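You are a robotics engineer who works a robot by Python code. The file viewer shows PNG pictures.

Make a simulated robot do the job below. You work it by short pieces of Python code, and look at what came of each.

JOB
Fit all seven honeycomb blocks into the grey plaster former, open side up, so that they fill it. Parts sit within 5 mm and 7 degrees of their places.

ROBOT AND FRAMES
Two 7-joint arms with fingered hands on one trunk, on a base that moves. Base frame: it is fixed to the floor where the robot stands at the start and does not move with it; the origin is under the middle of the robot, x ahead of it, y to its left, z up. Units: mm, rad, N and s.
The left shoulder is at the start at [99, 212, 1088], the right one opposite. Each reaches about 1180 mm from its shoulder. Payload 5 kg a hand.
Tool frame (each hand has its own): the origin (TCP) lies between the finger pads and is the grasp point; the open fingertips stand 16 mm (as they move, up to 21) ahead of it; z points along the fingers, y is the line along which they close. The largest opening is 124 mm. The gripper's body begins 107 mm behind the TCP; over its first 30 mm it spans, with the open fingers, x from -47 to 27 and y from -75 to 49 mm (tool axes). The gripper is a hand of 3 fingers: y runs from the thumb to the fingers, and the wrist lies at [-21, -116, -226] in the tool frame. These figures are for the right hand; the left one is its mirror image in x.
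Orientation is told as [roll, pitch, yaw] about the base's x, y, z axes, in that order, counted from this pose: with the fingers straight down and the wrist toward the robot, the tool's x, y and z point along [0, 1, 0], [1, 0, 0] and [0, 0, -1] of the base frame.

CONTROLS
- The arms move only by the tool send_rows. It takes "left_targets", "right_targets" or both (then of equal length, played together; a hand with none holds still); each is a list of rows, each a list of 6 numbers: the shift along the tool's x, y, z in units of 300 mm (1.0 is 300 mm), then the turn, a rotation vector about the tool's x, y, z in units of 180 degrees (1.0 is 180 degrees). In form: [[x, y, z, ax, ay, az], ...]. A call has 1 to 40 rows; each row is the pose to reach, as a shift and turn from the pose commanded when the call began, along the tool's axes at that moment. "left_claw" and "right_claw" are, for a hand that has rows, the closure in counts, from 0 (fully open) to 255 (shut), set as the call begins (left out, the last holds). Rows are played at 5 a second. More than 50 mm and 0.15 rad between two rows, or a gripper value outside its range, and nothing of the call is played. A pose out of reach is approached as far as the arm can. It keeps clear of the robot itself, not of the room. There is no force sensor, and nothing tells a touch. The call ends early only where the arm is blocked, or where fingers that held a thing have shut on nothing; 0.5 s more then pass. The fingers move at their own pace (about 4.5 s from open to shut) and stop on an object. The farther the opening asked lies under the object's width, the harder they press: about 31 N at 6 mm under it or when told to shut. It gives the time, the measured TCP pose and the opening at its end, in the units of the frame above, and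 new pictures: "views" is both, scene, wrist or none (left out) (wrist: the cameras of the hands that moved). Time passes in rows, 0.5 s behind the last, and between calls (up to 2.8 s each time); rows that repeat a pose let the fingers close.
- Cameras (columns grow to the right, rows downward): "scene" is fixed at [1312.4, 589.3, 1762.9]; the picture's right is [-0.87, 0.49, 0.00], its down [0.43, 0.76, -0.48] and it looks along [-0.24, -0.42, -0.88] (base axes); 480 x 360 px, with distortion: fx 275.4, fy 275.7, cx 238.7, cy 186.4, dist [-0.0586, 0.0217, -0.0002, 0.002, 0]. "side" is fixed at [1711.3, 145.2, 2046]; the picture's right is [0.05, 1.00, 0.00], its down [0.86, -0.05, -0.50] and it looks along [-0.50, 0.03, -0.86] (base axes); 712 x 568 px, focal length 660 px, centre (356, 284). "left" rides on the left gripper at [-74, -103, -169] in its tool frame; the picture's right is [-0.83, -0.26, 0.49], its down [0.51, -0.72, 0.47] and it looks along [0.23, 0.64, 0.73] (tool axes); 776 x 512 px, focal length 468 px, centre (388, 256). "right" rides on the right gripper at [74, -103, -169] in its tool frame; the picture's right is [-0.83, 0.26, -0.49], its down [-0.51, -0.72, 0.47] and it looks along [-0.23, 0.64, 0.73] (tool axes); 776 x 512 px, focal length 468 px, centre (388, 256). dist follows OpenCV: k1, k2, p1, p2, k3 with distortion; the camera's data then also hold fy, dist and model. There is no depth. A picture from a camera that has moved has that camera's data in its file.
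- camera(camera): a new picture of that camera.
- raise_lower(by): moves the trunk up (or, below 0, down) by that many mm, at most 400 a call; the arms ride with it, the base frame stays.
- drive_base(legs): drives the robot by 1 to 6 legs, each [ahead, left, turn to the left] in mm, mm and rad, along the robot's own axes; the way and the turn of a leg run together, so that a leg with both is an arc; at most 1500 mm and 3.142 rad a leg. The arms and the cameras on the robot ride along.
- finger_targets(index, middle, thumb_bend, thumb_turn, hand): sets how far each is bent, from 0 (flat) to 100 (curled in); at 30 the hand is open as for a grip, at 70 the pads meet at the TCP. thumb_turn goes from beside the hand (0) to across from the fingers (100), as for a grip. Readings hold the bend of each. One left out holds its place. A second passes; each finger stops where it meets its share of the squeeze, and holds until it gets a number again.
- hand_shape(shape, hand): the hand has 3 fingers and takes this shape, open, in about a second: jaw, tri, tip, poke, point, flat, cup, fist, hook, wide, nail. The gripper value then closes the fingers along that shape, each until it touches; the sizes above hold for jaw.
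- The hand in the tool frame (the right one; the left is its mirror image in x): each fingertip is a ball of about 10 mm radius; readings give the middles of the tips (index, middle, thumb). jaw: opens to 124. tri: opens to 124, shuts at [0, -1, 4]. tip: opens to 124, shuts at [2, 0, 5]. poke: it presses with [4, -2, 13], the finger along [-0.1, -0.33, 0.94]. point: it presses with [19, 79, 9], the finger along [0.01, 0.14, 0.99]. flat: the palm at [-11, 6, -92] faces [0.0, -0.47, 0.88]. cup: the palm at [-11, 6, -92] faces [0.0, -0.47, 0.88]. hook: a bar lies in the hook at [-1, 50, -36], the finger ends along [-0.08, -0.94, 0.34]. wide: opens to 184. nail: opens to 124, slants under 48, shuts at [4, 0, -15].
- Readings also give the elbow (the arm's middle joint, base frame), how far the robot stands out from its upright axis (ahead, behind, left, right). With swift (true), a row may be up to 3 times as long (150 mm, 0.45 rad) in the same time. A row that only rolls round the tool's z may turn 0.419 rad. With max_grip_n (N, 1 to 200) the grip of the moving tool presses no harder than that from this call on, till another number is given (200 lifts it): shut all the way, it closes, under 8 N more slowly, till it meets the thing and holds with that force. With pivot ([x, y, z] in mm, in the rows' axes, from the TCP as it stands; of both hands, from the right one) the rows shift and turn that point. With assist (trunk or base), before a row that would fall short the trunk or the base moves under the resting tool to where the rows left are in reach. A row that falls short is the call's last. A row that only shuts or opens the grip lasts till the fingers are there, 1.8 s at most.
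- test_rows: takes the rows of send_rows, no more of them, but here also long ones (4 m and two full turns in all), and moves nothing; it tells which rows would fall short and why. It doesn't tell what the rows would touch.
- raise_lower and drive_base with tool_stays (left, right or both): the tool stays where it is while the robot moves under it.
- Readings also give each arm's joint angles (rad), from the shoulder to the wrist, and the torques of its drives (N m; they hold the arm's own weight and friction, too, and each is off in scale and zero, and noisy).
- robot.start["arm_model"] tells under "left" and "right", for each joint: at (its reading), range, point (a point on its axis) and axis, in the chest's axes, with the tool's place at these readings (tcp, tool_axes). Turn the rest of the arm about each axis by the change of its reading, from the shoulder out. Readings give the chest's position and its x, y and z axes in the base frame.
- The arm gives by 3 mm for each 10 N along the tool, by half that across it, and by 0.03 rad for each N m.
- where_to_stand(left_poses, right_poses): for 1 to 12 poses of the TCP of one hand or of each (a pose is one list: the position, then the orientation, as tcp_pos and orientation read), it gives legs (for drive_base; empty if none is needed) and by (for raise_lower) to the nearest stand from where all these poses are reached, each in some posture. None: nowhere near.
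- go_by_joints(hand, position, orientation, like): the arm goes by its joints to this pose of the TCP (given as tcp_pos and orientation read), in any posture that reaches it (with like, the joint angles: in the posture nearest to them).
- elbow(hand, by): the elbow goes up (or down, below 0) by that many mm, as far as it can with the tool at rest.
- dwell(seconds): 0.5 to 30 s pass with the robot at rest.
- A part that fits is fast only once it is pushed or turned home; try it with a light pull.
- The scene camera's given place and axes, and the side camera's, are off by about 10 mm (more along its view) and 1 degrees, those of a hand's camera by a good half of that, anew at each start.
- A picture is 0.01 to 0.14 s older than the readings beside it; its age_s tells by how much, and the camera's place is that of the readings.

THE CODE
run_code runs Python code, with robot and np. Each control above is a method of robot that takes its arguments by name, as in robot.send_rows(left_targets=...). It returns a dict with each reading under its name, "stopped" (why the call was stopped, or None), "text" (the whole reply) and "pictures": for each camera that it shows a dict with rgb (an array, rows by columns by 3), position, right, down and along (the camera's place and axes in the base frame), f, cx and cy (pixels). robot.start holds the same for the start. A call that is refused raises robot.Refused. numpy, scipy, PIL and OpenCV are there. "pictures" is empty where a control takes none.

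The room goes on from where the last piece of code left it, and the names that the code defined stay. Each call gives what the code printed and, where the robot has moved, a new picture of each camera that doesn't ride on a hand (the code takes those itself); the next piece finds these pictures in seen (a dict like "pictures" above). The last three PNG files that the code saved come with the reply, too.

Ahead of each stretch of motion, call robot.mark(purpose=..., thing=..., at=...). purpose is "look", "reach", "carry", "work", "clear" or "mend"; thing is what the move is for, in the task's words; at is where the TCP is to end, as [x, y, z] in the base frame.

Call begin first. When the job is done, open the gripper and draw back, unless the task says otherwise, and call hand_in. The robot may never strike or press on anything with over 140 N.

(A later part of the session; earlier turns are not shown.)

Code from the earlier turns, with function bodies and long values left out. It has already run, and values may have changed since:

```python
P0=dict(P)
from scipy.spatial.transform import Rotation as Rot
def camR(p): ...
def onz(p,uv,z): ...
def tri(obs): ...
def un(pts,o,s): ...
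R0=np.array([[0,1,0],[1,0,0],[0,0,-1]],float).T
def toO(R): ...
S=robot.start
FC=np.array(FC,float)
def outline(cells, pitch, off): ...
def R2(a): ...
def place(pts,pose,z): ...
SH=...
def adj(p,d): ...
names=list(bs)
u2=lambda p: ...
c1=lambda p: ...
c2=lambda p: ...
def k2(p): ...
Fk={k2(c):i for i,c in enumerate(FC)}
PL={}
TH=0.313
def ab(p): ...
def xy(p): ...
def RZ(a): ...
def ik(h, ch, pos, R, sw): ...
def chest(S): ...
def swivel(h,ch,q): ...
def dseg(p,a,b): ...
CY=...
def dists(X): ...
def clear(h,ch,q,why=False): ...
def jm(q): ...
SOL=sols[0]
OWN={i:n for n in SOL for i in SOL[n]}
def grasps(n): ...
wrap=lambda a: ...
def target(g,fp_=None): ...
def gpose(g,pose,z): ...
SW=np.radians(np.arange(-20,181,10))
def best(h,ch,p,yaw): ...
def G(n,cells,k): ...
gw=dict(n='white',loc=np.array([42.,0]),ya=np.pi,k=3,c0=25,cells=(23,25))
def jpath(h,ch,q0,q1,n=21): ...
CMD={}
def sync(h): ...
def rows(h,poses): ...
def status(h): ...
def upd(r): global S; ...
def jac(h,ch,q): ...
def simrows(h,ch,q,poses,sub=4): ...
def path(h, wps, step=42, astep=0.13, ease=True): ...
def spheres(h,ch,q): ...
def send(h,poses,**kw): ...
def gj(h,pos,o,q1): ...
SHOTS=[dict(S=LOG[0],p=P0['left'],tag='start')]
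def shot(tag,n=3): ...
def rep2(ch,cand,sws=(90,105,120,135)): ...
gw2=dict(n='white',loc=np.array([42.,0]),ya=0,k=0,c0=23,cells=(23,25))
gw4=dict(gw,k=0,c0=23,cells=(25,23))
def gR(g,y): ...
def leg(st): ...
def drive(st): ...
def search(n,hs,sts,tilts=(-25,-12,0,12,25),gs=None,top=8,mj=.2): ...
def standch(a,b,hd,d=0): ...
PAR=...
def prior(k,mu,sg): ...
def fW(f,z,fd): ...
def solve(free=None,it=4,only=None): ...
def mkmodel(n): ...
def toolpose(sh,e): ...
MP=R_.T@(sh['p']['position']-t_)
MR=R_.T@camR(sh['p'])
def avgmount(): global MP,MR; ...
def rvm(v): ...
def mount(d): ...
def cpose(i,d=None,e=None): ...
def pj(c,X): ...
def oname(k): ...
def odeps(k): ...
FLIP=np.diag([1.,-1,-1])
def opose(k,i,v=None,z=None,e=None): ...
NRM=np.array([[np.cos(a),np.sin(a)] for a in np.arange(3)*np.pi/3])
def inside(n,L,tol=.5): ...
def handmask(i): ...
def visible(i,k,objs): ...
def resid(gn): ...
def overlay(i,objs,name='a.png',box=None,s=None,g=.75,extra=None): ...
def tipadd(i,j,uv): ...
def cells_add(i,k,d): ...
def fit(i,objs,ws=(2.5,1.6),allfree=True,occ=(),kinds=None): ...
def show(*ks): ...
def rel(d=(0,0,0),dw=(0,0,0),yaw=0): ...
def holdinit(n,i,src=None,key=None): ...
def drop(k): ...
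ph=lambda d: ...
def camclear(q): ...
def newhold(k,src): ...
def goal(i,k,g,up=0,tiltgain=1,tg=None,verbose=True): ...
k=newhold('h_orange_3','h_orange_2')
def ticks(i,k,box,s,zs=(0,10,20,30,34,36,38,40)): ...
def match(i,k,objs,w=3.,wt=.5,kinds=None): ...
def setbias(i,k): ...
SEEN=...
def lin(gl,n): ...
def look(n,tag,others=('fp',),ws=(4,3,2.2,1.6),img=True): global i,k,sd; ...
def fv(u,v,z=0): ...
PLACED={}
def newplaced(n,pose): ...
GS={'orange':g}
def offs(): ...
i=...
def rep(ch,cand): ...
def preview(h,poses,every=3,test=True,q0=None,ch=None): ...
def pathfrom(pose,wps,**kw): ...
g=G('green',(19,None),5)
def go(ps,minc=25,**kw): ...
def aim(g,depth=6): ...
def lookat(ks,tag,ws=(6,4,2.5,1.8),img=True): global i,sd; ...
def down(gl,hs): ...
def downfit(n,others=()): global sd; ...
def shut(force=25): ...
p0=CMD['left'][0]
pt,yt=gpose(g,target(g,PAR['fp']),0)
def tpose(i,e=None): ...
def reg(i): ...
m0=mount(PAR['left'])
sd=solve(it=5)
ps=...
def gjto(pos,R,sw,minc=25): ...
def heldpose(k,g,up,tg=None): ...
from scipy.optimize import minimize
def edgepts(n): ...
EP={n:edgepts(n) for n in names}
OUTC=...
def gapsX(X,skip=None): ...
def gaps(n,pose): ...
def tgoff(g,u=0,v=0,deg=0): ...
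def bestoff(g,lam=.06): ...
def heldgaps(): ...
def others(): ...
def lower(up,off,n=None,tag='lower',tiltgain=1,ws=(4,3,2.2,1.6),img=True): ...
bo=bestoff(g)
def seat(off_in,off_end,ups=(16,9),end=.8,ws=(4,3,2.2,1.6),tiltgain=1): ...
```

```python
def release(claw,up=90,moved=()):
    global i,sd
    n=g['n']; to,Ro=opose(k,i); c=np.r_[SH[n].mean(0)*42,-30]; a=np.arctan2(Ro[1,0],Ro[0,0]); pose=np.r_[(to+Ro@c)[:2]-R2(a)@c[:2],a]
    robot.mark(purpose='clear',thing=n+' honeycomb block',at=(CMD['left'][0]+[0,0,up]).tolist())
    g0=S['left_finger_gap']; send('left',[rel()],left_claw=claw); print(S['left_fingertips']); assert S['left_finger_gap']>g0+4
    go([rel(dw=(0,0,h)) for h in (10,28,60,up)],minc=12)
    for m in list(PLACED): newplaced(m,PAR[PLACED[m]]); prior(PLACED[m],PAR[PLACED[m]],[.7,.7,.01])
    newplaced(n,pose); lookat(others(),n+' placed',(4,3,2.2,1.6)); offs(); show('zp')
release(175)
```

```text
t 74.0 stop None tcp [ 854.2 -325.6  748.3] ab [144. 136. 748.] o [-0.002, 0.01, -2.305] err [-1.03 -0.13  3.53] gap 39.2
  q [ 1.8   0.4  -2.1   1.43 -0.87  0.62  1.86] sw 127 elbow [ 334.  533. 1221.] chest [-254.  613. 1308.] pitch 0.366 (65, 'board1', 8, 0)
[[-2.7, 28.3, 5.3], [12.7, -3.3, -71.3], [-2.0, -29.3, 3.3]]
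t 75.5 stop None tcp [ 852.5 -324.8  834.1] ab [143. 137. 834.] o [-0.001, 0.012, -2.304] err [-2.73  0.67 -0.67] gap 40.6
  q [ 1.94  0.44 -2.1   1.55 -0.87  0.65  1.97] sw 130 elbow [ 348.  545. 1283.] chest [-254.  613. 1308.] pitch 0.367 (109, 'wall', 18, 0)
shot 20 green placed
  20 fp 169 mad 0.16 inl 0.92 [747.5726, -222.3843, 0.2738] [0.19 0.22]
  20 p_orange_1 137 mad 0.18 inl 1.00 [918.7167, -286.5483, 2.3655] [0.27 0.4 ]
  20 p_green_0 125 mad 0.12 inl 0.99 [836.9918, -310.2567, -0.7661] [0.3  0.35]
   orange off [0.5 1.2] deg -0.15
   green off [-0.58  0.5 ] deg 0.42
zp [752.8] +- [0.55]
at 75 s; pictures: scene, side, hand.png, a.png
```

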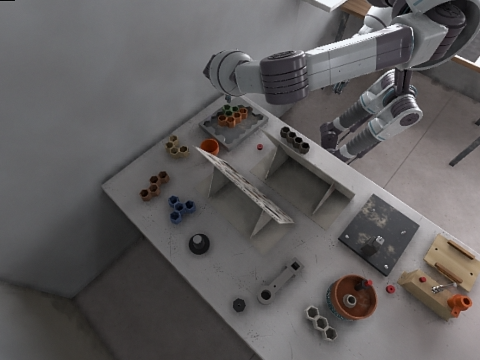

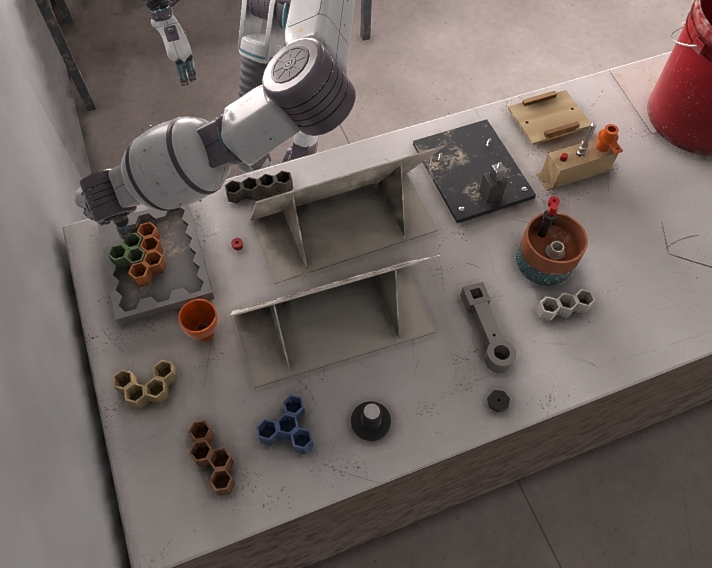

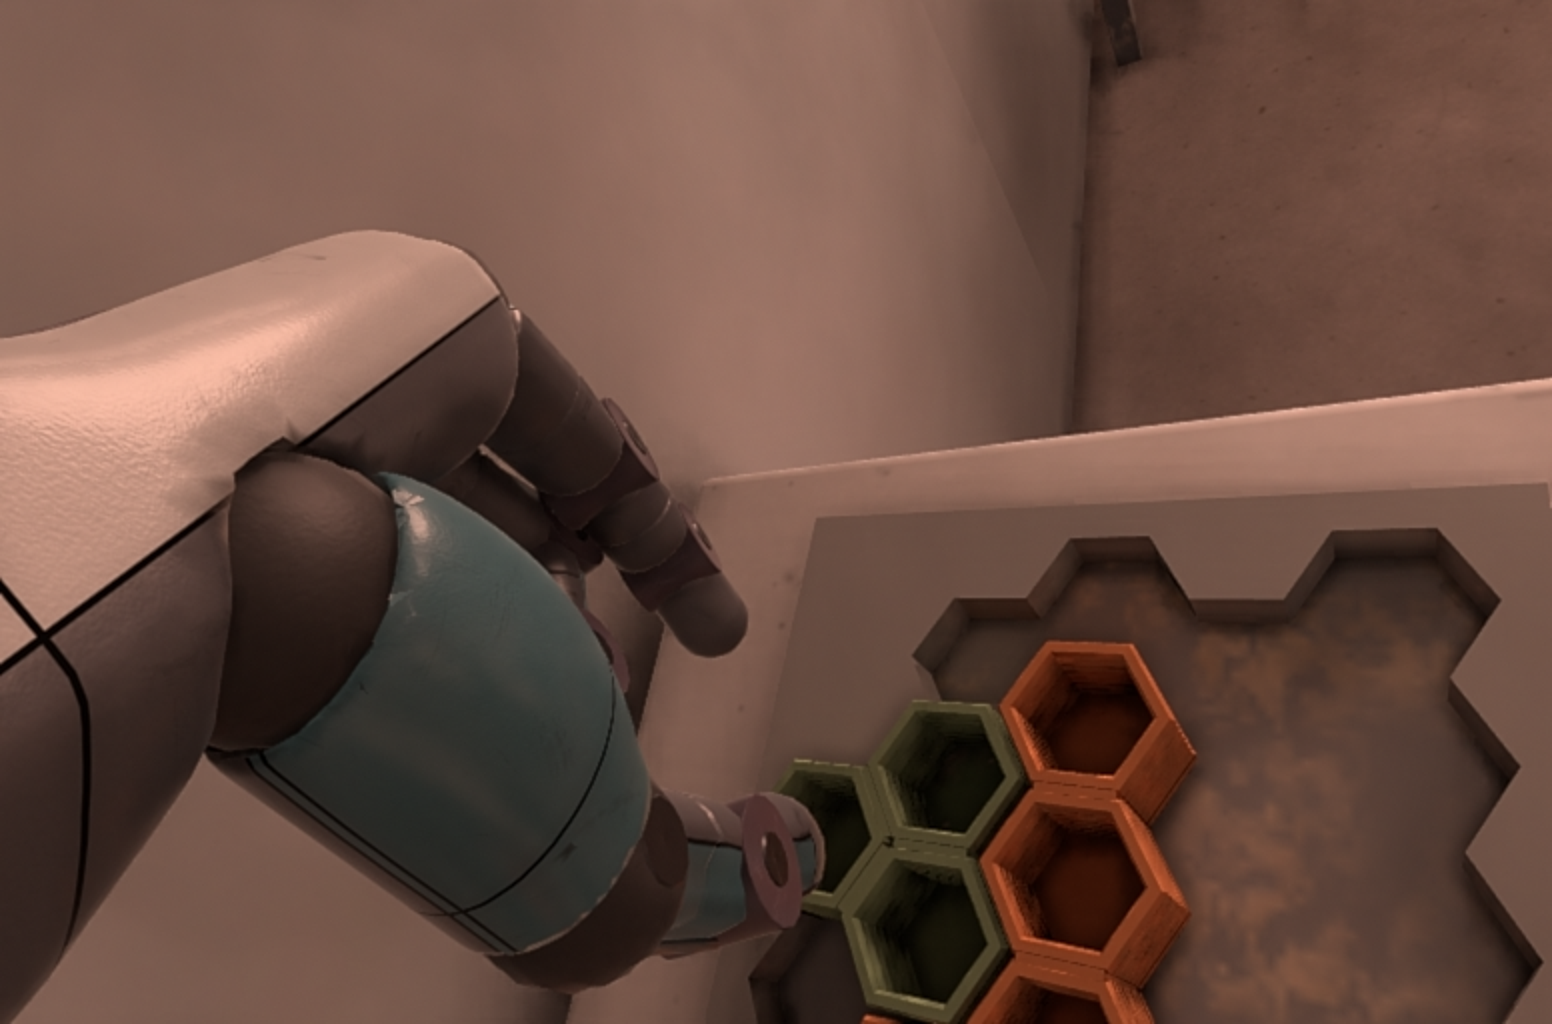

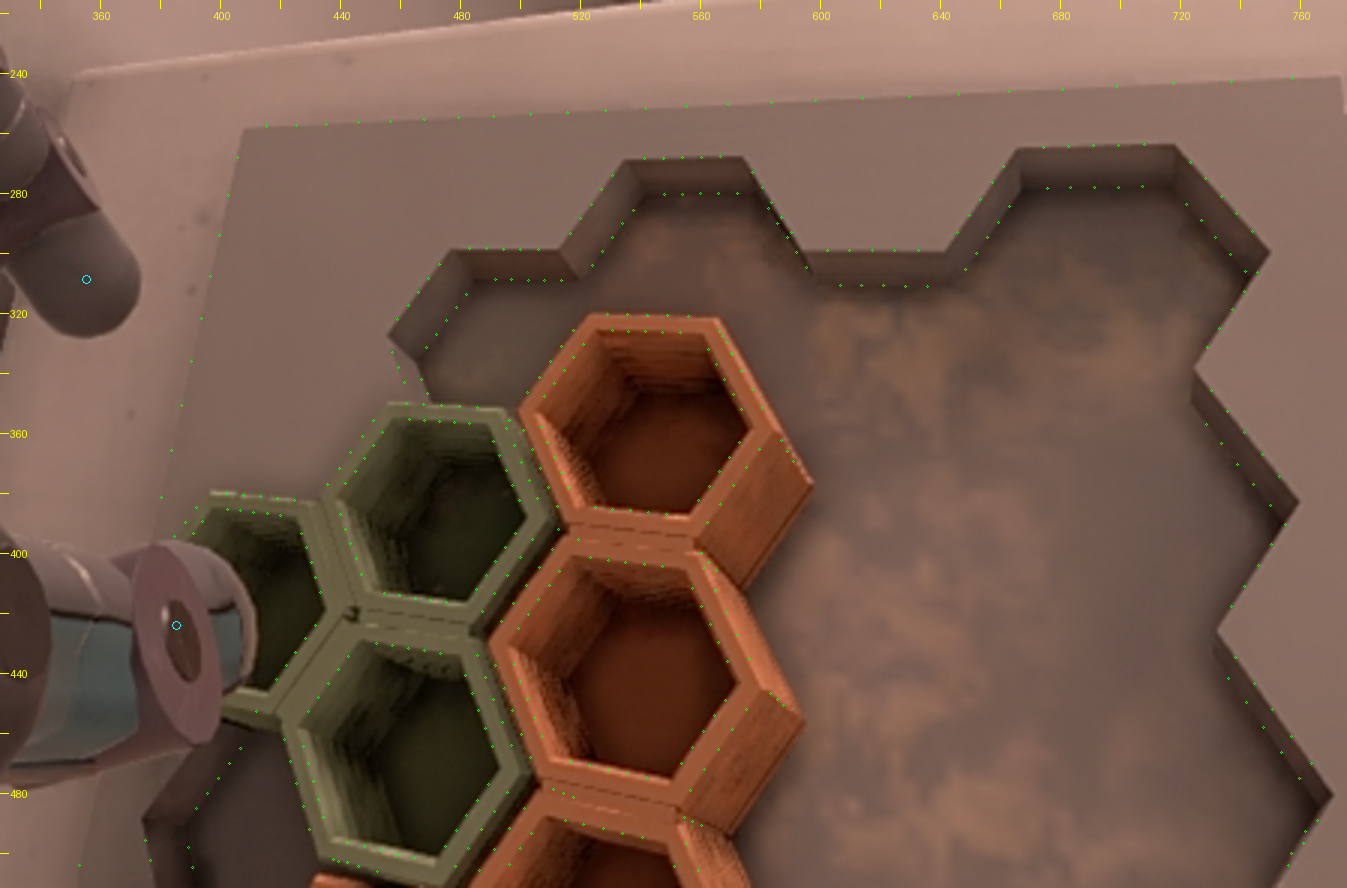

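```python
g=gw4; GS['white']=g; p,y=gpose(g,PAR['t_white'],830); Rg=RZ(y)@R0
ps=path('left',[(xy([185,250,1010]),ph(218)),(xy([330,520,1070]),ph(245)),(xy([560,930,1040]),ph(262)),(xy([628,1028,930]),Rg),(p,Rg)],astep=.14,step=46); Q=preview('left',ps,4)
preview('left',[(p-[0,0,h],Rg) for h in (30,60,93)],1,q0=Q[-1]);
for z in (800,808,815):
    q=ab(onz(adj(P0['side'],PAR['side']),un([(758,160),(1126,185),(945,15),(960,320)],(400,210),6),z)); q2=ab(onz(adj(P0['scene'],PAR['scene']),c2([(868,750),(1122,780),(975,628),(1000,895)]),z)); print(z,q[:,:2].round().tolist(),q.mean(0),q2.mean(0))
```

```text
0 [148. 144. 858.] phi -149 [ 1.98  0.47 -2.11  1.6  -0.87  0.65  1.99] sw 130 (116, 'wall', 18) jm 0.46 cam 110
4 [ 182.  243. 1006.] phi -143 [ 2.28  0.74 -2.16  1.91 -0.87  0.68  2.17] sw 121 (180, 'board1', 19) jm 0.40 cam 110
8 [ 261.  399. 1057.] phi -126 [ 2.56  1.16 -2.35  2.13 -1.01  0.76  2.36] sw 79 (119, 'board1', 19) jm 0.22 cam 109
12 [ 351.  559. 1070.] phi -113 [ 2.76  1.66 -2.36  2.13 -1.19  1.14  2.39] sw 33 (124, 'board1', 18) jm 0.21 cam 98
16 [ 439.  720. 1064.] phi -104 [ 2.76  1.96 -2.16  1.94 -1.25  1.46  2.22] sw 10 (143, 'board2', 18) jm 0.21 cam 73
20 [ 529.  879. 1048.] phi -99 [ 2.75  2.01 -2.05  1.58 -1.27  1.64  1.95] sw 2 (132, 'board2', 18) jm 0.21 cam 47
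24 [ 617. 1012.  972.] phi -98 [ 2.82  1.86 -2.26  1.01 -1.2   1.65  1.5 ] sw 12 (194, 'pot', 18) jm 0.15 cam 54
28 [ 630. 1031.  830.] phi -98 [ 3.03  1.95 -2.56  0.9  -1.25  1.55  1.33] sw 15 (65, 'pot', 18) jm -0.06 cam 71
worst (65, 'pot', 18, 28) n 29 jm -0.06 cam 41
every row is in reach
0 [ 630. 1031.  800.] phi -98 [ 3.03  1.99 -2.56  0.91 -1.27  1.53  1.32] sw 15 (39, 'pot', 18) jm -0.06 cam 72
1 [ 630. 1031.  770.] phi -98 [ 3.03  2.02 -2.56  0.93 -1.3   1.51  1.31] sw 14 (15, 'pot', 18) jm -0.06 cam 74
2 [ 630. 1031.  737.] phi -98 [ 3.03  2.06 -2.56  0.94 -1.32  1.49  1.3 ] sw 13 (-8, 'pot', 18) jm -0.06 cam 76
worst (-8, 'pot', 18, 2) n 3 jm -0.06 cam 72
800 [[473.0, 996.0], [533.0, 1120.0], [440.0, 1096.0], [563.0, 1032.0]] [ 502.06 1060.86  800.  ] [ 503.48 1057.27  800.  ]
808 [[477.0, 992.0], [536.0, 1115.0], [444.0, 1091.0], [566.0, 1027.0]] [ 505.94 1056.14  808.  ] [ 506.39 1055.65  808.  ]
815 [[481.0, 988.0], [540.0, 1111.0], [448.0, 1086.0], [569.0, 1023.0]] [ 509.33 1052.01  815.  ] [ 508.95 1054.24  815.  ]
at 75 s; pictures: scene, side
```

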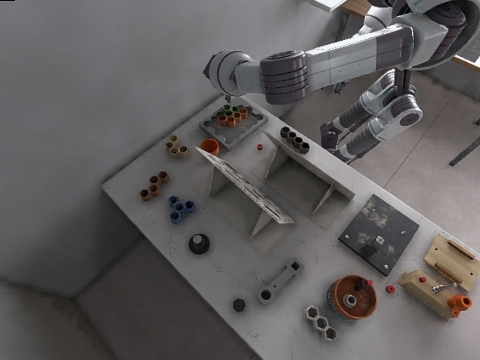

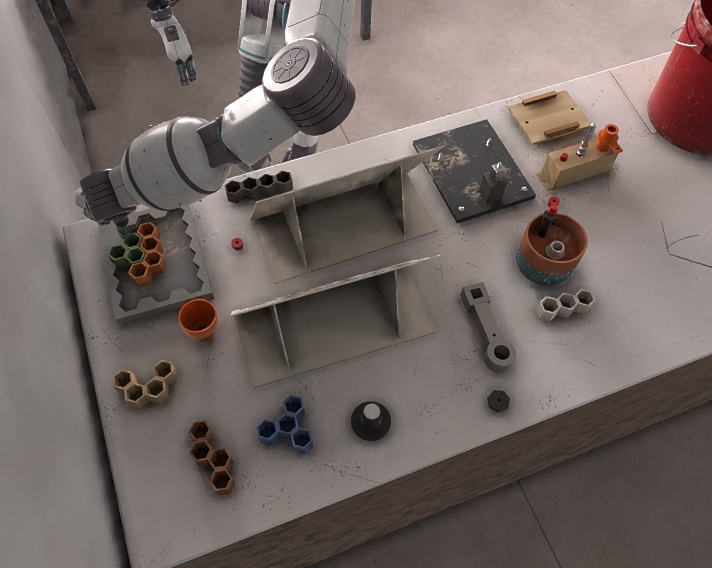

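```python
ch=chest(S); CY['pot']=(507,1055,73,811)
for z,R_,pp in ((737,Rg,p),(1000,Rg,p),(1080,ph(-75),xy([600,980,0]))):
    for sw in (-20,0,15,30,60,90,110):
        Q=ik('left',ch,np.r_[pp[:2],z],R_,np.radians(sw))[:,0]; print(z,sw,Q[1],'%.2f'%jm(Q[1]),Q[3,:3],'%.2f'%jm(Q[3]),clear('left',ch,Q[1],True)[:3],camclear(Q[1]).round())
```

```text
737 -20 [ 0.62  1.05  0.49  0.37 -1.89  1.67  1.03] 0.34 [-2.52  2.1  -2.65] -1.37 (26, 'pot', 15) [83.]
737 0 [ 0.58  1.1   0.19  0.37 -1.55  1.6   1.04] 0.34 [-2.57  2.04 -2.95] -1.41 (26, 'pot', 15) [85.]
737 15 [ 0.57  1.15 -0.06  0.37 -1.29  1.55  1.04] 0.34 [-2.57  1.99  3.08] -1.42 (26, 'pot', 15) [88.]
737 30 [ 0.59  1.2  -0.34  0.37 -1.03  1.51  1.02] 0.34 [-2.55  1.95  2.8 ] -1.40 (26, 'pot', 15) [91.]
737 60 [ 0.77  1.27 -1.02  0.37 -0.51  1.44  0.94] 0.34 [-2.38  1.88  2.12] -1.22 (26, 'pot', 15) [97.]
737 90 [ 1.08  1.28 -1.84  0.37  0.02  1.41  0.85] 0.34 [-2.07  1.86  1.31] -0.91 (26, 'pot', 15) [101.]
737 110 [ 1.25  1.25 -2.35  0.37  0.37  1.43  0.78] 0.22 [-1.89  1.89  0.79] -0.74 (26, 'pot', 15) [103.]
1000 -20 [ 0.25  1.17  0.85  0.92 -1.67  1.95  1.49] 0.06 [-2.89  1.97 -2.29] -1.74 (165, 'board1', 5) [34.]
1000 0 [-0.08  1.27  0.84  0.92 -1.37  1.79  1.49] 0.22 [ 3.06  1.87 -2.3 ] -0.10 (218, 'stick', 18) [45.]
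1000 15 [-0.41  1.34  0.93  0.92 -1.14  1.67  1.45] 0.33 [ 2.73  1.8  -2.21] 0.24 (218, 'stick', 18) [56.]
1000 30 [-0.91  1.4   1.18  0.92 -0.91  1.57  1.39] 0.24 [ 2.23  1.74 -1.96] 0.44 (218, 'stick', 18) [67.]
1000 60 [-2.28  1.39  2.05  0.92 -0.43  1.42  1.2 ] -1.12 [ 0.87  1.75 -1.09] 0.59 (218, 'stick', 18) [86.]
1000 90 [-3.02  1.25  2.31  0.92  0.08  1.38  0.96] -1.87 [ 0.12  1.89 -0.83] 0.63 (218, 'stick', 18) [98.]
1000 110 [2.95 1.15 2.28 0.92 0.42 1.42 0.8 ] 0.02 [-0.19  1.99 -0.86] 0.58 (218, 'stick', 18) [103.]
1080 -20 [-0.05  1.1   1.13  1.35 -1.59  1.77  2.11] 0.24 [ 3.09  2.04 -2.01] -0.13 (203, 'board1', 5) [44.]
1080 0 [-0.51  1.17  1.28  1.35 -1.33  1.54  2.09] 0.46 [ 2.63  1.97 -1.86] 0.34 (242, 'board2', 18) [61.]
1080 15 [-0.93  1.21  1.45  1.35 -1.12  1.38  2.03] 0.22 [ 2.21  1.94 -1.69] 0.62 (242, 'board2', 18) [73.]
1080 30 [-1.37  1.21  1.66  1.35 -0.9   1.24  1.94] -0.22 [ 1.77  1.93 -1.48] 0.63 (242, 'board2', 18) [82.]
1080 60 [-2.16  1.13  1.97  1.35 -0.37  1.04  1.64] -1.01 [ 0.98  2.01 -1.17] 0.55 (242, 'board2', 18) [96.]
1080 90 [-2.74  0.99  2.06  1.35  0.24  1.02  1.25] -1.59 [ 0.4   2.15 -1.09] 0.41 (242, 'board2', 18) [103.]
1080 110 [-3.06  0.89  2.03  1.35  0.62  1.11  1.01] -1.91 [ 0.08  2.25 -1.11] 0.32 (242, 'board2', 18) [105.]
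at 75 s; pictures: none, as the robot has not moved
```

```python
rep(ch,[dict(gw2,tilt=t) for t in (-10,0,10)])
g=dict(gw2,tilt=8); p,y=gpose(g,PAR['t_white'],830); Rg=gR(g,y)
ps=path('left',[(xy([180,230,1000]),ph(215)),(xy([230,330,1090]),ph(240))],astep=.14,step=46); Q=preview('left',ps,3)
for pp,phi in (([600,1030,1070],50),([560,1000,1090],30)):
  for sw in (0,20,40,60):
    Qs=ik('left',ch,xy(pp),ph(phi),np.radians(sw))[:,0]
    for b in (0,2):
        q1=Qs[b]
        if jm(q1)<.15: continue
        print(pp,sw,b,q1,end=' '); jpath('left',ch,Q[-1],q1)
        pd=pathfrom((xy(pp),ph(phi)),[(p+[0,0,60],Rg),(p-[0,0,93],Rg)]); Qd=simrows('left',ch,q1,pd); print('     down',Qd[-1],'sw %.0f'%np.degrees(swivel('left',ch,Qd[-1])),clear('left',ch,Qd,True),'%.2f'%jm(Qd).min())
```

```text
white  (23, 25)   0 -10  |   81 0000000000..........0 .....00000..........0 |   -2 ....7752-----14677... ....77.......14677...
white  (23, 25)   0   0  |   81 1111111111..........1 ....111111..........1 |   -2 .....3330----23333... .....3.......23333...
white  (23, 25)   0  10  |   81 13333333333.......... ....3333333.........3 |   -2 .....111....-11111... .....11.....-11111...
0 [148. 144. 856.] phi -150 [ 1.97  0.47 -2.1   1.59 -0.87  0.65  1.98] sw 130 (116, 'wall', 18) jm 0.46 cam 110
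3 [169. 201. 961.] phi -147 [ 2.16  0.63 -2.12  1.8  -0.86  0.69  2.08] sw 126 (172, 'wall', 18) jm 0.44 cam 109
6 [ 202.  277. 1049.] phi -136 [ 2.39  0.84 -2.21  2.   -0.9   0.68  2.3 ] sw 113 (170, 'board1', 19) jm 0.36 cam 110
9 [ 230.  330. 1090.] phi -120 [ 2.61  0.98 -2.36  2.13 -1.03  0.62  2.61] sw 98 (168, 'board1', 19) jm 0.20 cam 111
worst (116, 'wall', 18, 0) n 10 jm 0.20 cam 109
every row is in reach
[600, 1030, 1070] 0 0 [-0.43  1.07  1.17  1.79  0.63 -1.77  1.23] clear (33, 'board1', 5, 12) dev 375.0 minz 1041.0
     down [ 0.16  1.21 -0.03  1.18  0.75 -1.55  1.92] sw 36 (28, 'pot', 15, 10) 0.15
[600, 1030, 1070] 0 2 [ 2.71  2.07 -1.97  1.79  0.63 -1.77  1.23] clear (168, 'board1', 19, 0) dev 443.0 minz 1070.0
     down [ 2.    1.4  -2.56  1.18  1.38 -1.14  2.16] sw 84 (28, 'pot', 15, 10) 0.00
[600, 1030, 1070] 20 0 [-1.    1.14  1.45  1.79  0.86 -1.58  1.44] clear (39, 'board1', 5, 10) dev 309.0 minz 982.0
     down [-1.15  1.73  0.6   1.18  1.38 -1.14  2.15] sw 84 (28, 'pot', 15, 10) 0.00
[600, 1030, 1070] 20 2 [ 2.15  2.   -1.7   1.79  0.86 -1.58  1.44] clear (168, 'board1', 19, 0) dev 371.0 minz 1070.0
     down [ 1.82  1.44 -2.31  1.18  1.32 -1.18  2.14] sw 80 (28, 'pot', 15, 10) 0.25
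[600, 1030, 1070] 40 2 [ 1.52  2.01 -1.36  1.79  1.05 -1.35  1.61] clear (159, 'board2', 19, 16) dev 300.0 minz 1055.0
     down [ 1.27  1.47 -1.66  1.18  1.22 -1.25  2.12] sw 72 (28, 'pot', 15, 10) 0.45
[600, 1030, 1070] 60 2 [ 0.99  2.1  -1.11  1.79  1.21 -1.09  1.73] clear (73, 'board2', 19, 12) dev 245.0 minz 996.0
     down [ 0.79  1.45 -1.09  1.18  1.15 -1.31  2.1 ] sw 66 (28, 'pot', 15, 10) 0.50
[560, 1000, 1090] 0 0 [-0.57  0.99  1.32  1.95  0.78 -1.63  1.  ] clear (13, 'board1', 5, 11) dev 334.0 minz 1050.0
     down [-0.96  1.82  0.25  1.18  1.52 -1.04  2.17] sw 94 (28, 'pot', 15, 12) 0.18
[560, 1000, 1090] 0 2 [ 2.57  2.15 -1.82  1.95  0.78 -1.63  1.  ] clear (168, 'board1', 19, 0) dev 404.0 minz 1090.0
     down [ 2.    1.4  -2.56  1.18  1.38 -1.14  2.16] sw 84 (28, 'pot', 15, 12) 0.00
[560, 1000, 1090] 20 2 [ 2.05  2.11 -1.59  1.95  0.95 -1.41  1.19] clear (168, 'board1', 19, 0) dev 330.0 minz 1090.0
     down [ 1.72  1.45 -2.19  1.18  1.3  -1.2   2.14] sw 78 (28, 'pot', 15, 12) 0.33
[560, 1000, 1090] 40 2 [ 1.52  2.14 -1.35  1.95  1.09 -1.15  1.35] clear (139, 'board2', 19, 16) dev 259.0 minz 1073.0
     down [ 1.24  1.47 -1.62  1.18  1.22 -1.26  2.12] sw 72 (28, 'pot', 15, 12) 0.44
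[560, 1000, 1090] 60 2 [ 1.05  2.22 -1.18  1.95  1.19 -0.88  1.5 ] clear (68, 'board2', 19, 14) dev 206.0 minz 1018.0
     down [ 0.78  1.45 -1.09  1.18  1.15 -1.31  2.1 ] sw 66 (28, 'pot', 15, 12) 0.37
at 75 s; pictures: scene, side
```

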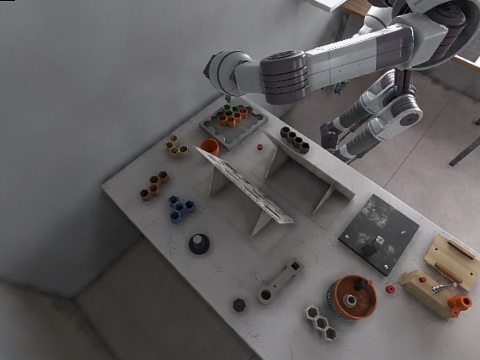

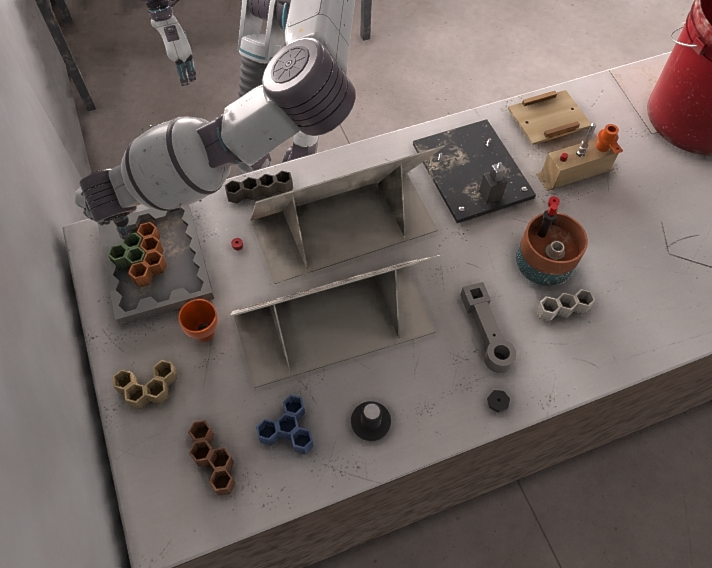

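```python
def blueflats():
    out=[]
    for kk,c0 in PL['blue'][SOL['blue']]:
        for arm in (0,2*np.pi/3,-2*np.pi/3):
            a=arm+kk*np.pi/3; opp=Fk.get(k2(FC[c0]-[np.cos(a),np.sin(a)]))
            if OWN[opp]=='orange': continue
            for fl in (0,1): out.append(dict(n='blue',loc=2.8*np.array([np.cos(arm),np.sin(arm)]),ya=arm+fl*np.pi,k=kk,c0=c0,cells=('in',opp) if fl else (opp,'in')))
    return out
CB={'blue':blueflats(),'brown':[g_ for g_ in grasps('brown') if g_['off']<12],'tan':[g_ for g_ in grasps('tan') if g_['need']==['in','in']],
    'black':[g_ for g_ in grasps('black') if g_['off']<5],'white':[gw4,gw]}
def score(ch_,g_,pose,z):
    p_,y_=gpose(g_,pose,z);Q=ik('left',ch_,p_,gR(g_,y_),SW)
    if Q is None or Q[0,0,3]<.55: return -300,0
    c=np.minimum(clear('left',ch_,Q[0]),60); c[~(jm(Q)>.17).any(0)|(camclear(Q[0])<72)]=-200
    c3=np.minimum(np.minimum(c[:-2],c[2:]),c[1:-1]); return c3.max(),np.degrees(wrap(y_-TH))
res=[]
for b in (280,340,420):
  for hd in (-60,-75,-90):
    for d in (70,130):
        ch_=standch(-279,b,hd,d); o={}
        for n,gs in CB.items():
            L=[]
            for g_ in gs:
                for t in ((0,) if n in('white','black') else (0,-15,15)):
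                    gg=dict(g_,tilt=t); a=score(ch_,gg,PAR['t_'+n],737) if n!='white' else (60,0)
                    if a[0]<-100: continue
                    b_=score(ch_,gg,target(gg,PAR['fp']),748); L.append((round(min(a[0],b_[0])-abs(t)/5),t,round(a[1]),round(b_[1])))
            o[n]=max(L) if L else (-300,)
        print(b,hd,d,min(v[0] for v in o.values()),o)
```

```text
280 -60 70 -200 {'blue': (39, 0, 85, 118), 'brown': (60, 0, 18, -92), 'tan': (38, 0, -66, 88), 'black': (-200, 0, 174, 88), 'white': (49, 0, 0, 178)}
280 -60 130 -300 {'blue': (57, 15, 85, 118), 'brown': (59, 0, 18, -92), 'tan': (-13, -15, 54, -152), 'black': (-300,), 'white': (49, 0, 0, 178)}
280 -75 70 -200 {'blue': (60, 0, 85, 118), 'brown': (60, 0, 18, -92), 'tan': (33, 15, -66, 88), 'black': (-200, 0, 174, 88), 'white': (49, 0, 0, 178)}
280 -75 130 -300 {'blue': (57, 15, 85, 118), 'brown': (60, 0, 18, -92), 'tan': (-200, 0, 114, -92), 'black': (-300,), 'white': (49, 0, 0, 178)}
280 -90 70 -300 {'blue': (60, 0, 85, 118), 'brown': (60, 0, 18, -92), 'tan': (-13, -15, 54, -152), 'black': (-300,), 'white': (49, 0, 0, 178)}
280 -90 130 -300 {'blue': (57, 15, 85, 118), 'brown': (60, 0, 18, -92), 'tan': (-200, 0, 114, -92), 'black': (-300,), 'white': (49, 0, 0, 178)}
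340 -60 70 -300 {'blue': (20, 0, 145, 178), 'brown': (35, 0, 18, -92), 'tan': (38, 0, -66, 88), 'black': (-300,), 'white': (49, 0, 0, 178)}
340 -60 130 -300 {'blue': (52, 0, 145, 178), 'brown': (50, 0, 18, 88), 'tan': (33, 15, -66, 88), 'black': (-300,), 'white': (49, 0, 0, 178)}
340 -75 70 -200 {'blue': (54, 0, 85, 118), 'brown': (60, 0, 18, -92), 'tan': (38, 0, -66, 88), 'black': (-200, 0, 174, 88), 'white': (49, 0, 0, 178)}
340 -75 130 -300 {'blue': (58, 0, 85, 118), 'brown': (60, 0, 18, -92), 'tan': (-13, -15, 54, -152), 'black': (-300,), 'white': (49, 0, 0, 178)}
340 -90 70 -300 {'blue': (60, 0, 85, 118), 'brown': (60, 0, 18, -92), 'tan': (33, 15, -66, 88), 'black': (-300,), 'white': (49, 0, 0, 178)}
340 -90 130 -300 {'blue': (59, 0, 85, 118), 'brown': (60, 0, 18, -92), 'tan': (-200, 0, 114, -92), 'black': (-300,), 'white': (49, 0, 0, 178)}
420 -60 70 -300 {'blue': (19, 15, -155, 118), 'brown': (28, 15, 18, 88), 'tan': (38, 0, -66, 88), 'black': (-300,), 'white': (49, 0, 0, 178)}
420 -60 130 -300 {'blue': (49, 0, -95, 178), 'brown': (38, 0, 18, 88), 'tan': (38, 0, -66, 88), 'black': (-300,), 'white': (49, 0, 0, 178)}
420 -75 70 -300 {'blue': (48, 0, -95, 178), 'brown': (60, 0, 18, -92), 'tan': (38, 0, -66, 88), 'black': (-300,), 'white': (49, 0, 0, 178)}
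420 -75 130 -300 {'blue': (57, 15, 85, 118), 'brown': (60, 0, 18, -92), 'tan': (38, 0, -66, 88), 'black': (-300,), 'white': (49, 0, 0, 178)}
420 -90 70 -300 {'blue': (54, 0, 85, 118), 'brown': (60, 0, 18, -92), 'tan': (38, 0, -66, 88), 'black': (-300,), 'white': (49, 0, 0, 178)}
420 -90 130 -300 {'blue': (57, 15, 85, 118), 'brown': (60, 0, 18, -92), 'tan': (33, 15, -66, 88), 'black': (-300,), 'white': (49, 0, 0, 178)}
at 75 s; pictures: none, as the robot has not moved
```

```python
rep(ch,[dict(g_,tilt=t) for g_ in CB['black'] for t in (0,)])
for g_ in (G('black',(7,None),0),G('black',(None,7),3)):
    p,y=gpose(g_,PAR['t_black'],737); Rg=RZ(y)@R0
    ps=path('left',[(xy([75,300,850]),ph(190)),(xy([35,470,810]),Rg),(p+[0,0,30],Rg),(p,Rg)],astep=.14,step=40); Q=preview('left',ps,3)
    pt,yt=gpose(g_,target(g_,PAR['fp']),748); Rt=RZ(yt)@R0
    ps2=pathfrom((p,Rg),[(p+[-8,0,40],Rg),(xy([55,380,815]),RZ(wrap(yt-y)*.25)@Rg),(pt+[0,0,60],Rt),(pt,Rt)],astep=.14); preview('left',ps2,3,q0=Q[-1])
```

```text
black  (7, None)  0   0  |  173 .......------11...... .......------11...... |   87 ..............5899... ..............5899...
black  (7, None)  3   0  |   -6 ..................... ..................... |   87 ..............5899... ..............5899...
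black  (None, 7)  0   0  |   -6 ..................... ..................... |  -92 ..66651------123..... ..........---1.......
black  (None, 7)  3   0  |  173 .......------11...... .......------11...... |  -92 ..66651------123..... ..........---1.......
0 [136. 154. 839.] phi -152 [ 1.95  0.47 -2.11  1.61 -0.88  0.65  1.95] sw 130 (126, 'board1', 8) jm 0.46 cam 110
3 [ 90. 258. 850.] phi -165 [ 2.    0.58 -2.16  1.87 -0.95  0.67  1.87] sw 129 (113, 'board1', 9) jm 0.41 cam 109
6 [ 54. 366. 844.] phi -177 [ 2.03  0.67 -2.24  2.09 -1.07  0.68  1.79] sw 127 (107, 'board1', 9) jm 0.32 cam 109
9 [ 35. 471. 810.] phi 174 [ 2.01  0.75 -2.38  2.23 -1.23  0.66  1.72] sw 125 (88, 'board1', 9) jm 0.19 cam 110
12 [ 63. 483. 737.] phi 174 [ 1.89  0.76 -2.4   2.1  -1.23  0.64  1.58] sw 123 (23, 'board1', 9) jm 0.17 cam 110
worst (23, 'board1', 9, 12) n 13 jm 0.17 cam 109
every row is in reach
0 [ 58. 485. 759.] phi 174 [ 1.93  0.78 -2.4   2.15 -1.24  0.65  1.61] sw 123 (41, 'board1', 9) jm 0.16 cam 110
3 [ 53. 394. 814.] phi 156 [ 1.98  0.59 -2.24  2.03 -1.06  0.91  1.43] sw 131 (83, 'board1', 16) jm 0.32 cam 104
6 [ 76. 337. 815.] phi 133 [ 1.96  0.43 -2.19  1.84 -1.03  1.18  1.1 ] sw 138 (118, 'board1', 8) jm 0.38 cam 100
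9 [107. 296. 813.] phi 109 [ 1.96  0.3  -2.19  1.71 -1.1   1.39  0.78] sw 144 (133, 'board1', 18) jm 0.38 cam 104
12 [137. 264. 797.] phi 88 [ 1.96  0.21 -2.22  1.62 -1.23  1.49  0.47] sw 148 (109, 'wall', 11) jm 0.34 cam 110
14 [137. 264. 748.] phi 88 [ 1.89  0.19 -2.25  1.55 -1.27  1.45  0.45] sw 147 (108, 'table', 18) jm 0.32 cam 110
worst (41, 'board1', 9, 0) n 15 jm 0.16 cam 100
0 [136. 154. 839.] phi -152 [ 1.95  0.47 -2.11  1.61 -0.88  0.65  1.95] sw 130 (126, 'board1', 8) jm 0.46 cam 110
3 [ 90. 258. 850.] phi -165 [ 2.    0.58 -2.16  1.87 -0.95  0.67  1.87] sw 129 (113, 'board1', 9) jm 0.41 cam 109
6 [ 54. 366. 844.] phi -177 [ 2.03  0.67 -2.24  2.09 -1.07  0.68  1.79] sw 127 (107, 'board1', 9) jm 0.32 cam 109
9 [ 35. 471. 810.] phi 174 [ 2.01  0.75 -2.38  2.23 -1.23  0.66  1.72] sw 125 (88, 'board1', 9) jm 0.19 cam 110
12 [ 63. 483. 737.] phi 174 [ 1.89  0.76 -2.4   2.1  -1.23  0.64  1.58] sw 123 (23, 'board1', 9) jm 0.17 cam 110
worst (23, 'board1', 9, 12) n 13 jm 0.17 cam 109
every row is in reach
0 [ 58. 485. 759.] phi 174 [ 1.93  0.78 -2.4   2.15 -1.24  0.65  1.61] sw 123 (41, 'board1', 9) jm 0.16 cam 110
3 [ 53. 398. 813.] phi -168 [ 2.02  0.72 -2.34  2.14 -1.19  0.52  1.94] sw 126 (84, 'board1', 9) jm 0.22 cam 111
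6 [ 72. 343. 815.] phi -145 [ 2.15  0.61 -2.51  2.12 -1.34  0.18  2.46] sw 136 (81, 'board1', 11) jm 0.06 cam 111
9 [100. 305. 814.] phi -121 [ 1.19  0.88 -1.32  2.12 -2.05  0.88  2.99] sw 85 (14, 'board1', 7) jm 0.01 cam 111
12 [130. 272. 811.] phi -98 [ 0.56  0.45 -0.5   2.12 -2.49  1.37  2.98] sw 42 (-4, 'board1', 5) jm 0.03 cam 107
15 [137. 264. 748.] phi -92 [ 0.47  0.37 -0.47  2.02 -2.61  1.28  2.95] sw 37 (26, 'board1', 5) jm 0.05 cam 108
worst (-64, 'board1', 5, 10) n 16 jm 0.01 cam 107
at 75 s; pictures: scene, side
```

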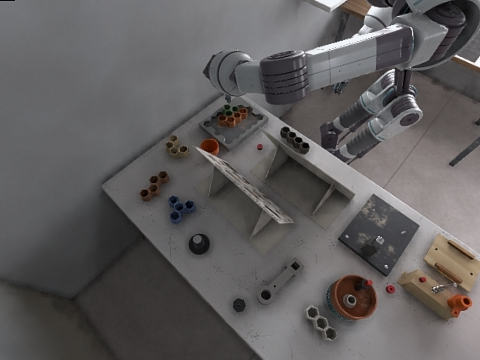

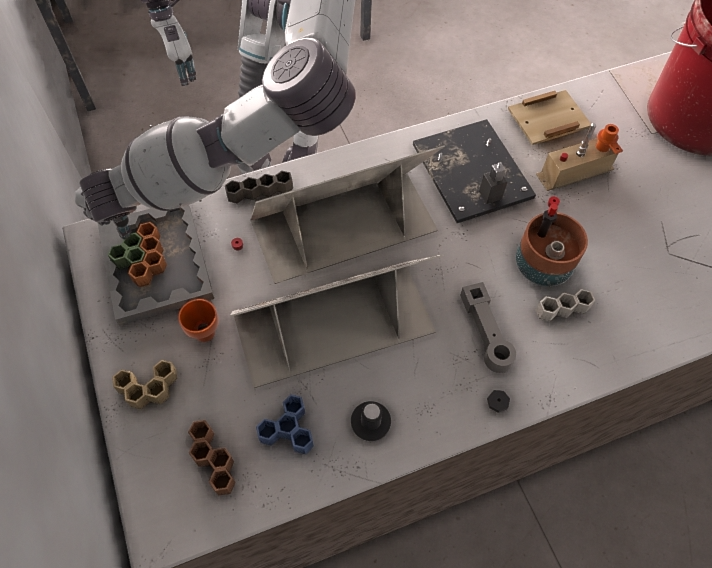

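```python
def hc(i): c=cpose(i); return dict(position=c[0],right=c[1][:,0],down=c[1][:,1],along=c[1][:,2],f=468.3,cx=388,cy=256)
C={c:adj(P0[c],PAR[c]) for c in ('side','scene','right')}
for n,obs in [('b1 L',[(hc(2),u2((738,819))),(C['side'],u2((893,293))),(C['scene'],c2((990,147)))]),('b1 R',[(hc(2),u2((1325,229))),(C['side'],u2((511,404))),(C['scene'],c1((1012,342)))]),
   ('b2 L',[(hc(2),u2((686,425))),(C['side'],u2((887,511))),(C['scene'],c2((538,322)))]),('b2 R',[(hc(2),u2((1140,-6))),(C['side'],u2((461,627))),(C['scene'],c1((615,452)))])]:
    X,e=tri(obs); print(n,ab(X),np.array(e))
```

```text
b1 L [290.03 855.97 963.38] [1.11 2.73 2.13]
b1 R [290.19 434.5  966.48] [0.47 0.74 1.01]
b2 L [538.91 736.2  965.38] [1.31 0.18 1.31]
b2 R [518.03 318.33 968.29] [0.58 2.05 2.31]
at 75 s; pictures: none, as the robot has not moved
```

```python
g=G('black',(7,None),0); GS['black']=g; p,y=gpose(g,PAR['t_black'],737); Rg=RZ(y)@R0
robot.mark(purpose='reach',thing='black honeycomb block',at=p.tolist())
ps=path('left',[(xy([80,300,845]),ph(190)),(xy([50,480,805]),Rg)],astep=.14,step=42)
go(ps,left_claw=158); lookat(['t_black'],'black hover',(8,6,4,2.5,1.8))
def aim(g,depth=6,d=(0,0,0),gain=.5):
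    n=g['n']; p,y=gpose(g,PAR['t_'+n],PAR['zb'][0]-depth); t,R=tpose(i); Rg=gR(g,y); p=p+Rg@(np.array([.8,.5,0])+d)
    print('grasp point in tool',R.T@(p-t),'cmd-true',CMD['left'][0]-t); return (p+gain*(CMD['left'][0]-t),Rg@R.T@CMD['left'][1])
gl=aim(g,5); ps=down(gl,[45,25,10,0]); preview('left',ps,1);
```

```text
t 78.0 stop None tcp [660.6 -27.  805.5] ab [ 52. 479. 806.] o [0.004, -0.003, -2.941] err [ 1.83 -0.07  0.5 ] gap 46.1
  q [ 1.86  0.88 -2.2   2.21 -1.32  0.82  1.72] sw 114 elbow [ 391.  751. 1256.] chest [-255.  613. 1307.] pitch 0.368 (66, 'board1', 9, 0)
shot 21 black hover
  21 t_black 206 mad 0.18 inl 0.97 [681.7357, -81.7067, 1.7723] [0.54 0.44]
grasp point in tool [-5.21 -9.15 68.38] cmd-true [-2.22  0.52 -0.32]
0 [ 55. 482. 782.] phi 174 [ 1.83  0.87 -2.21  2.18 -1.33  0.8   1.7 ] sw 114 (49, 'board1', 9) jm 0.33 cam 106
1 [ 60. 483. 762.] phi 174 [ 1.81  0.86 -2.22  2.14 -1.34  0.79  1.67] sw 114 (33, 'board1', 9) jm 0.35 cam 106
2 [ 60. 483. 747.] phi 174 [ 1.78  0.85 -2.22  2.12 -1.35  0.78  1.66] sw 114 (23, 'board1', 9) jm 0.34 cam 107
3 [ 60. 483. 737.] phi 174 [ 1.77  0.84 -2.23  2.1  -1.35  0.77  1.65] sw 115 (17, 'board1', 9) jm 0.34 cam 107
worst (17, 'board1', 9, 3) n 4 jm 0.33 cam 106
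every row is in reach
at 78 s; pictures: scene, side, hand.png, a.png
```

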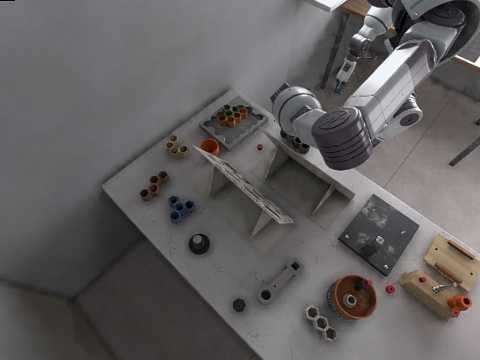

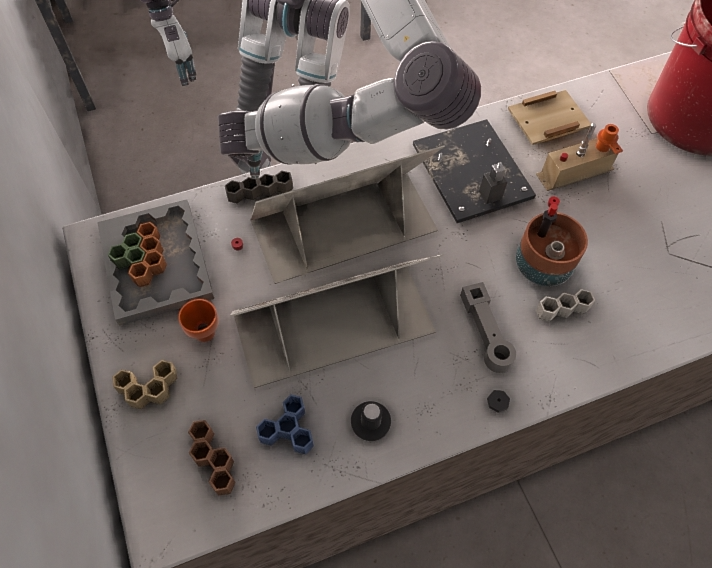

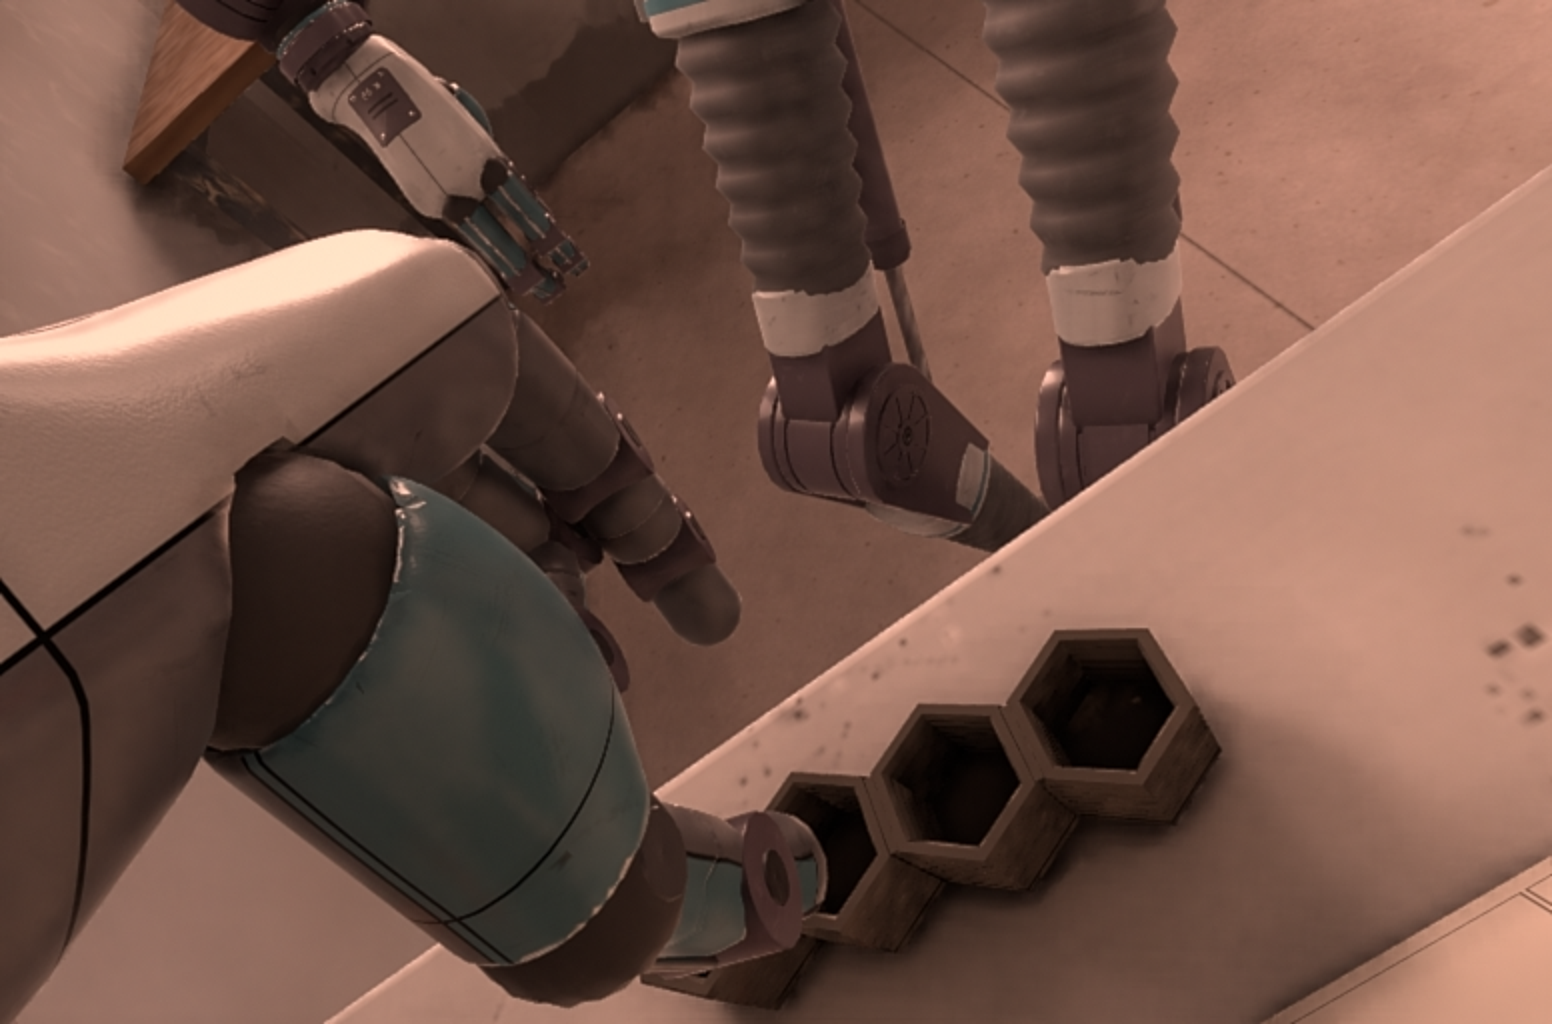

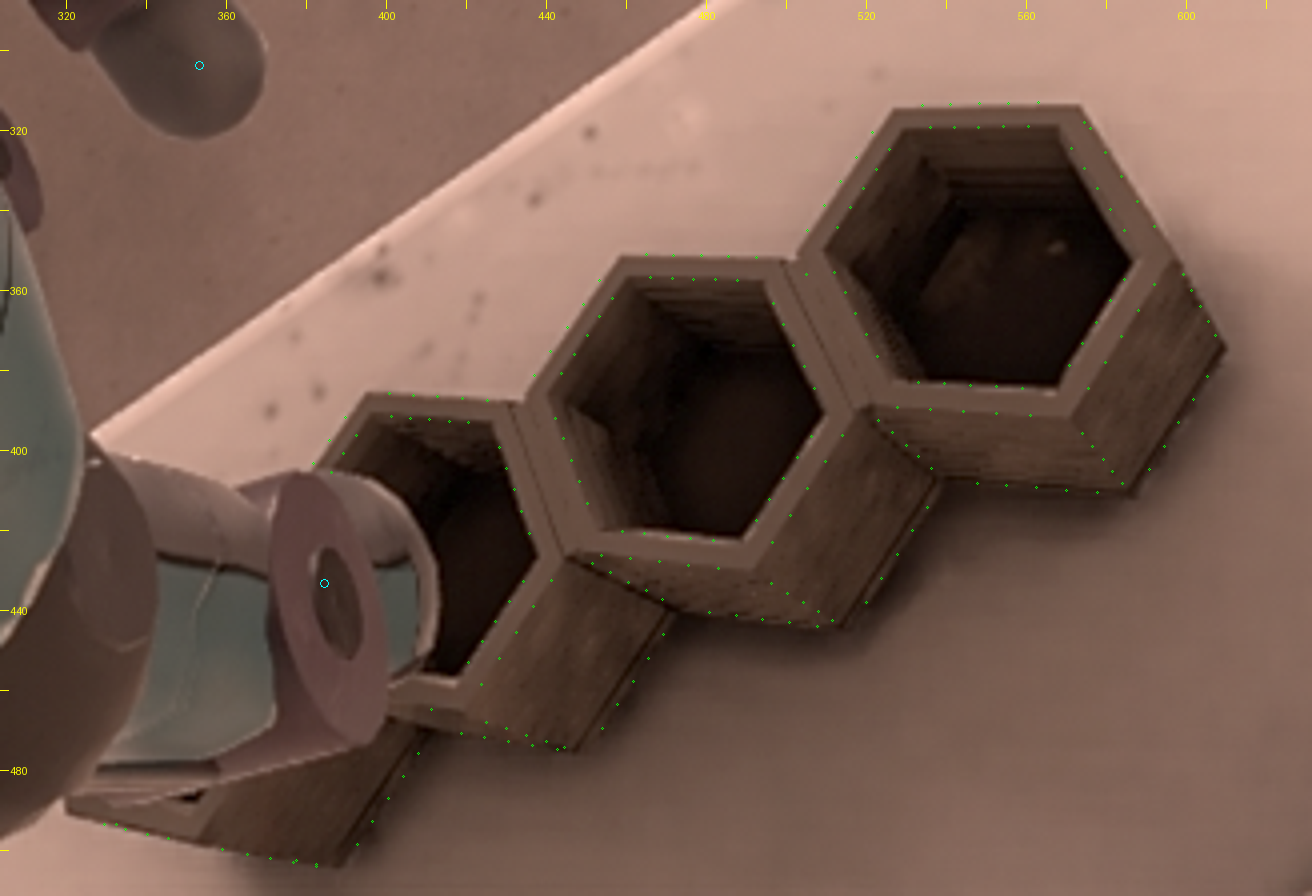

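```python
go(ps,minc=12); print(S['left_joint torques']); shot('black down'); i=len(SHOTS)-1; kk=downfit('black')
t,R=tpose(i); e_=R.T@(gpose(g,PAR[kk],PAR['zb'][0])[0]-t)
if np.abs(e_[:2]).max()<3.5:
    shut(); look('black','shut',others=(),ws=(9,7,5,3,2.2,1.6))
```

```text
t 79.2 stop None tcp [667.6 -19.6 737.1] ab [ 61. 484. 737.] o [-0.003, 0.001, -2.942] err [-0.08  1.01  0.36] gap 46.1
  q [ 1.72  0.87 -2.16  2.1  -1.38  0.81  1.66] sw 112 elbow [ 384.  752. 1209.] chest [-254.  613. 1308.] pitch 0.370 (16, 'board1', 9, 0)
[28.06, 3.52, 9.22, 5.15, 0.54, -0.6, 0.2]
shot 22 black down
  22 t_black_d22 160 mad 0.24 inl 0.96 [682.8743, -81.8303, 1.7722] [0.76 0.57]
grasp point (top) in tool [-0.11 -2.01 -4.28] moved [ 1.15 -0.12 -0.  ]
t 81.1 stop None tcp [667.4 -19.4 737.1] ab [ 61. 485. 737.] o [-0.003, 0.001, -2.942] err [-0.28  1.21  0.36] gap 22.8
  q [ 1.72  0.87 -2.16  2.11 -1.38  0.81  1.66] sw 112 elbow [ 384.  752. 1209.] chest [-254.  613. 1308.] pitch 0.370 (17, 'board1', 9, 0)
[[-1.1, 17.8, 5.3], [12.2, -3.2, -64.4], [-0.2, -22.6, 3.6]] [64.0, 97.0, 61.0, 100.0]
shot 23 black shut
  23 h_black_1 106 mad 0.21 inl 0.95 [61.5039, 3.2328, -5.2468, 0.0504, 0.0105, 3.1881] [0.29 1.03]
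at 81 s; pictures: scene, side, b.png, hand.png, a.png
```

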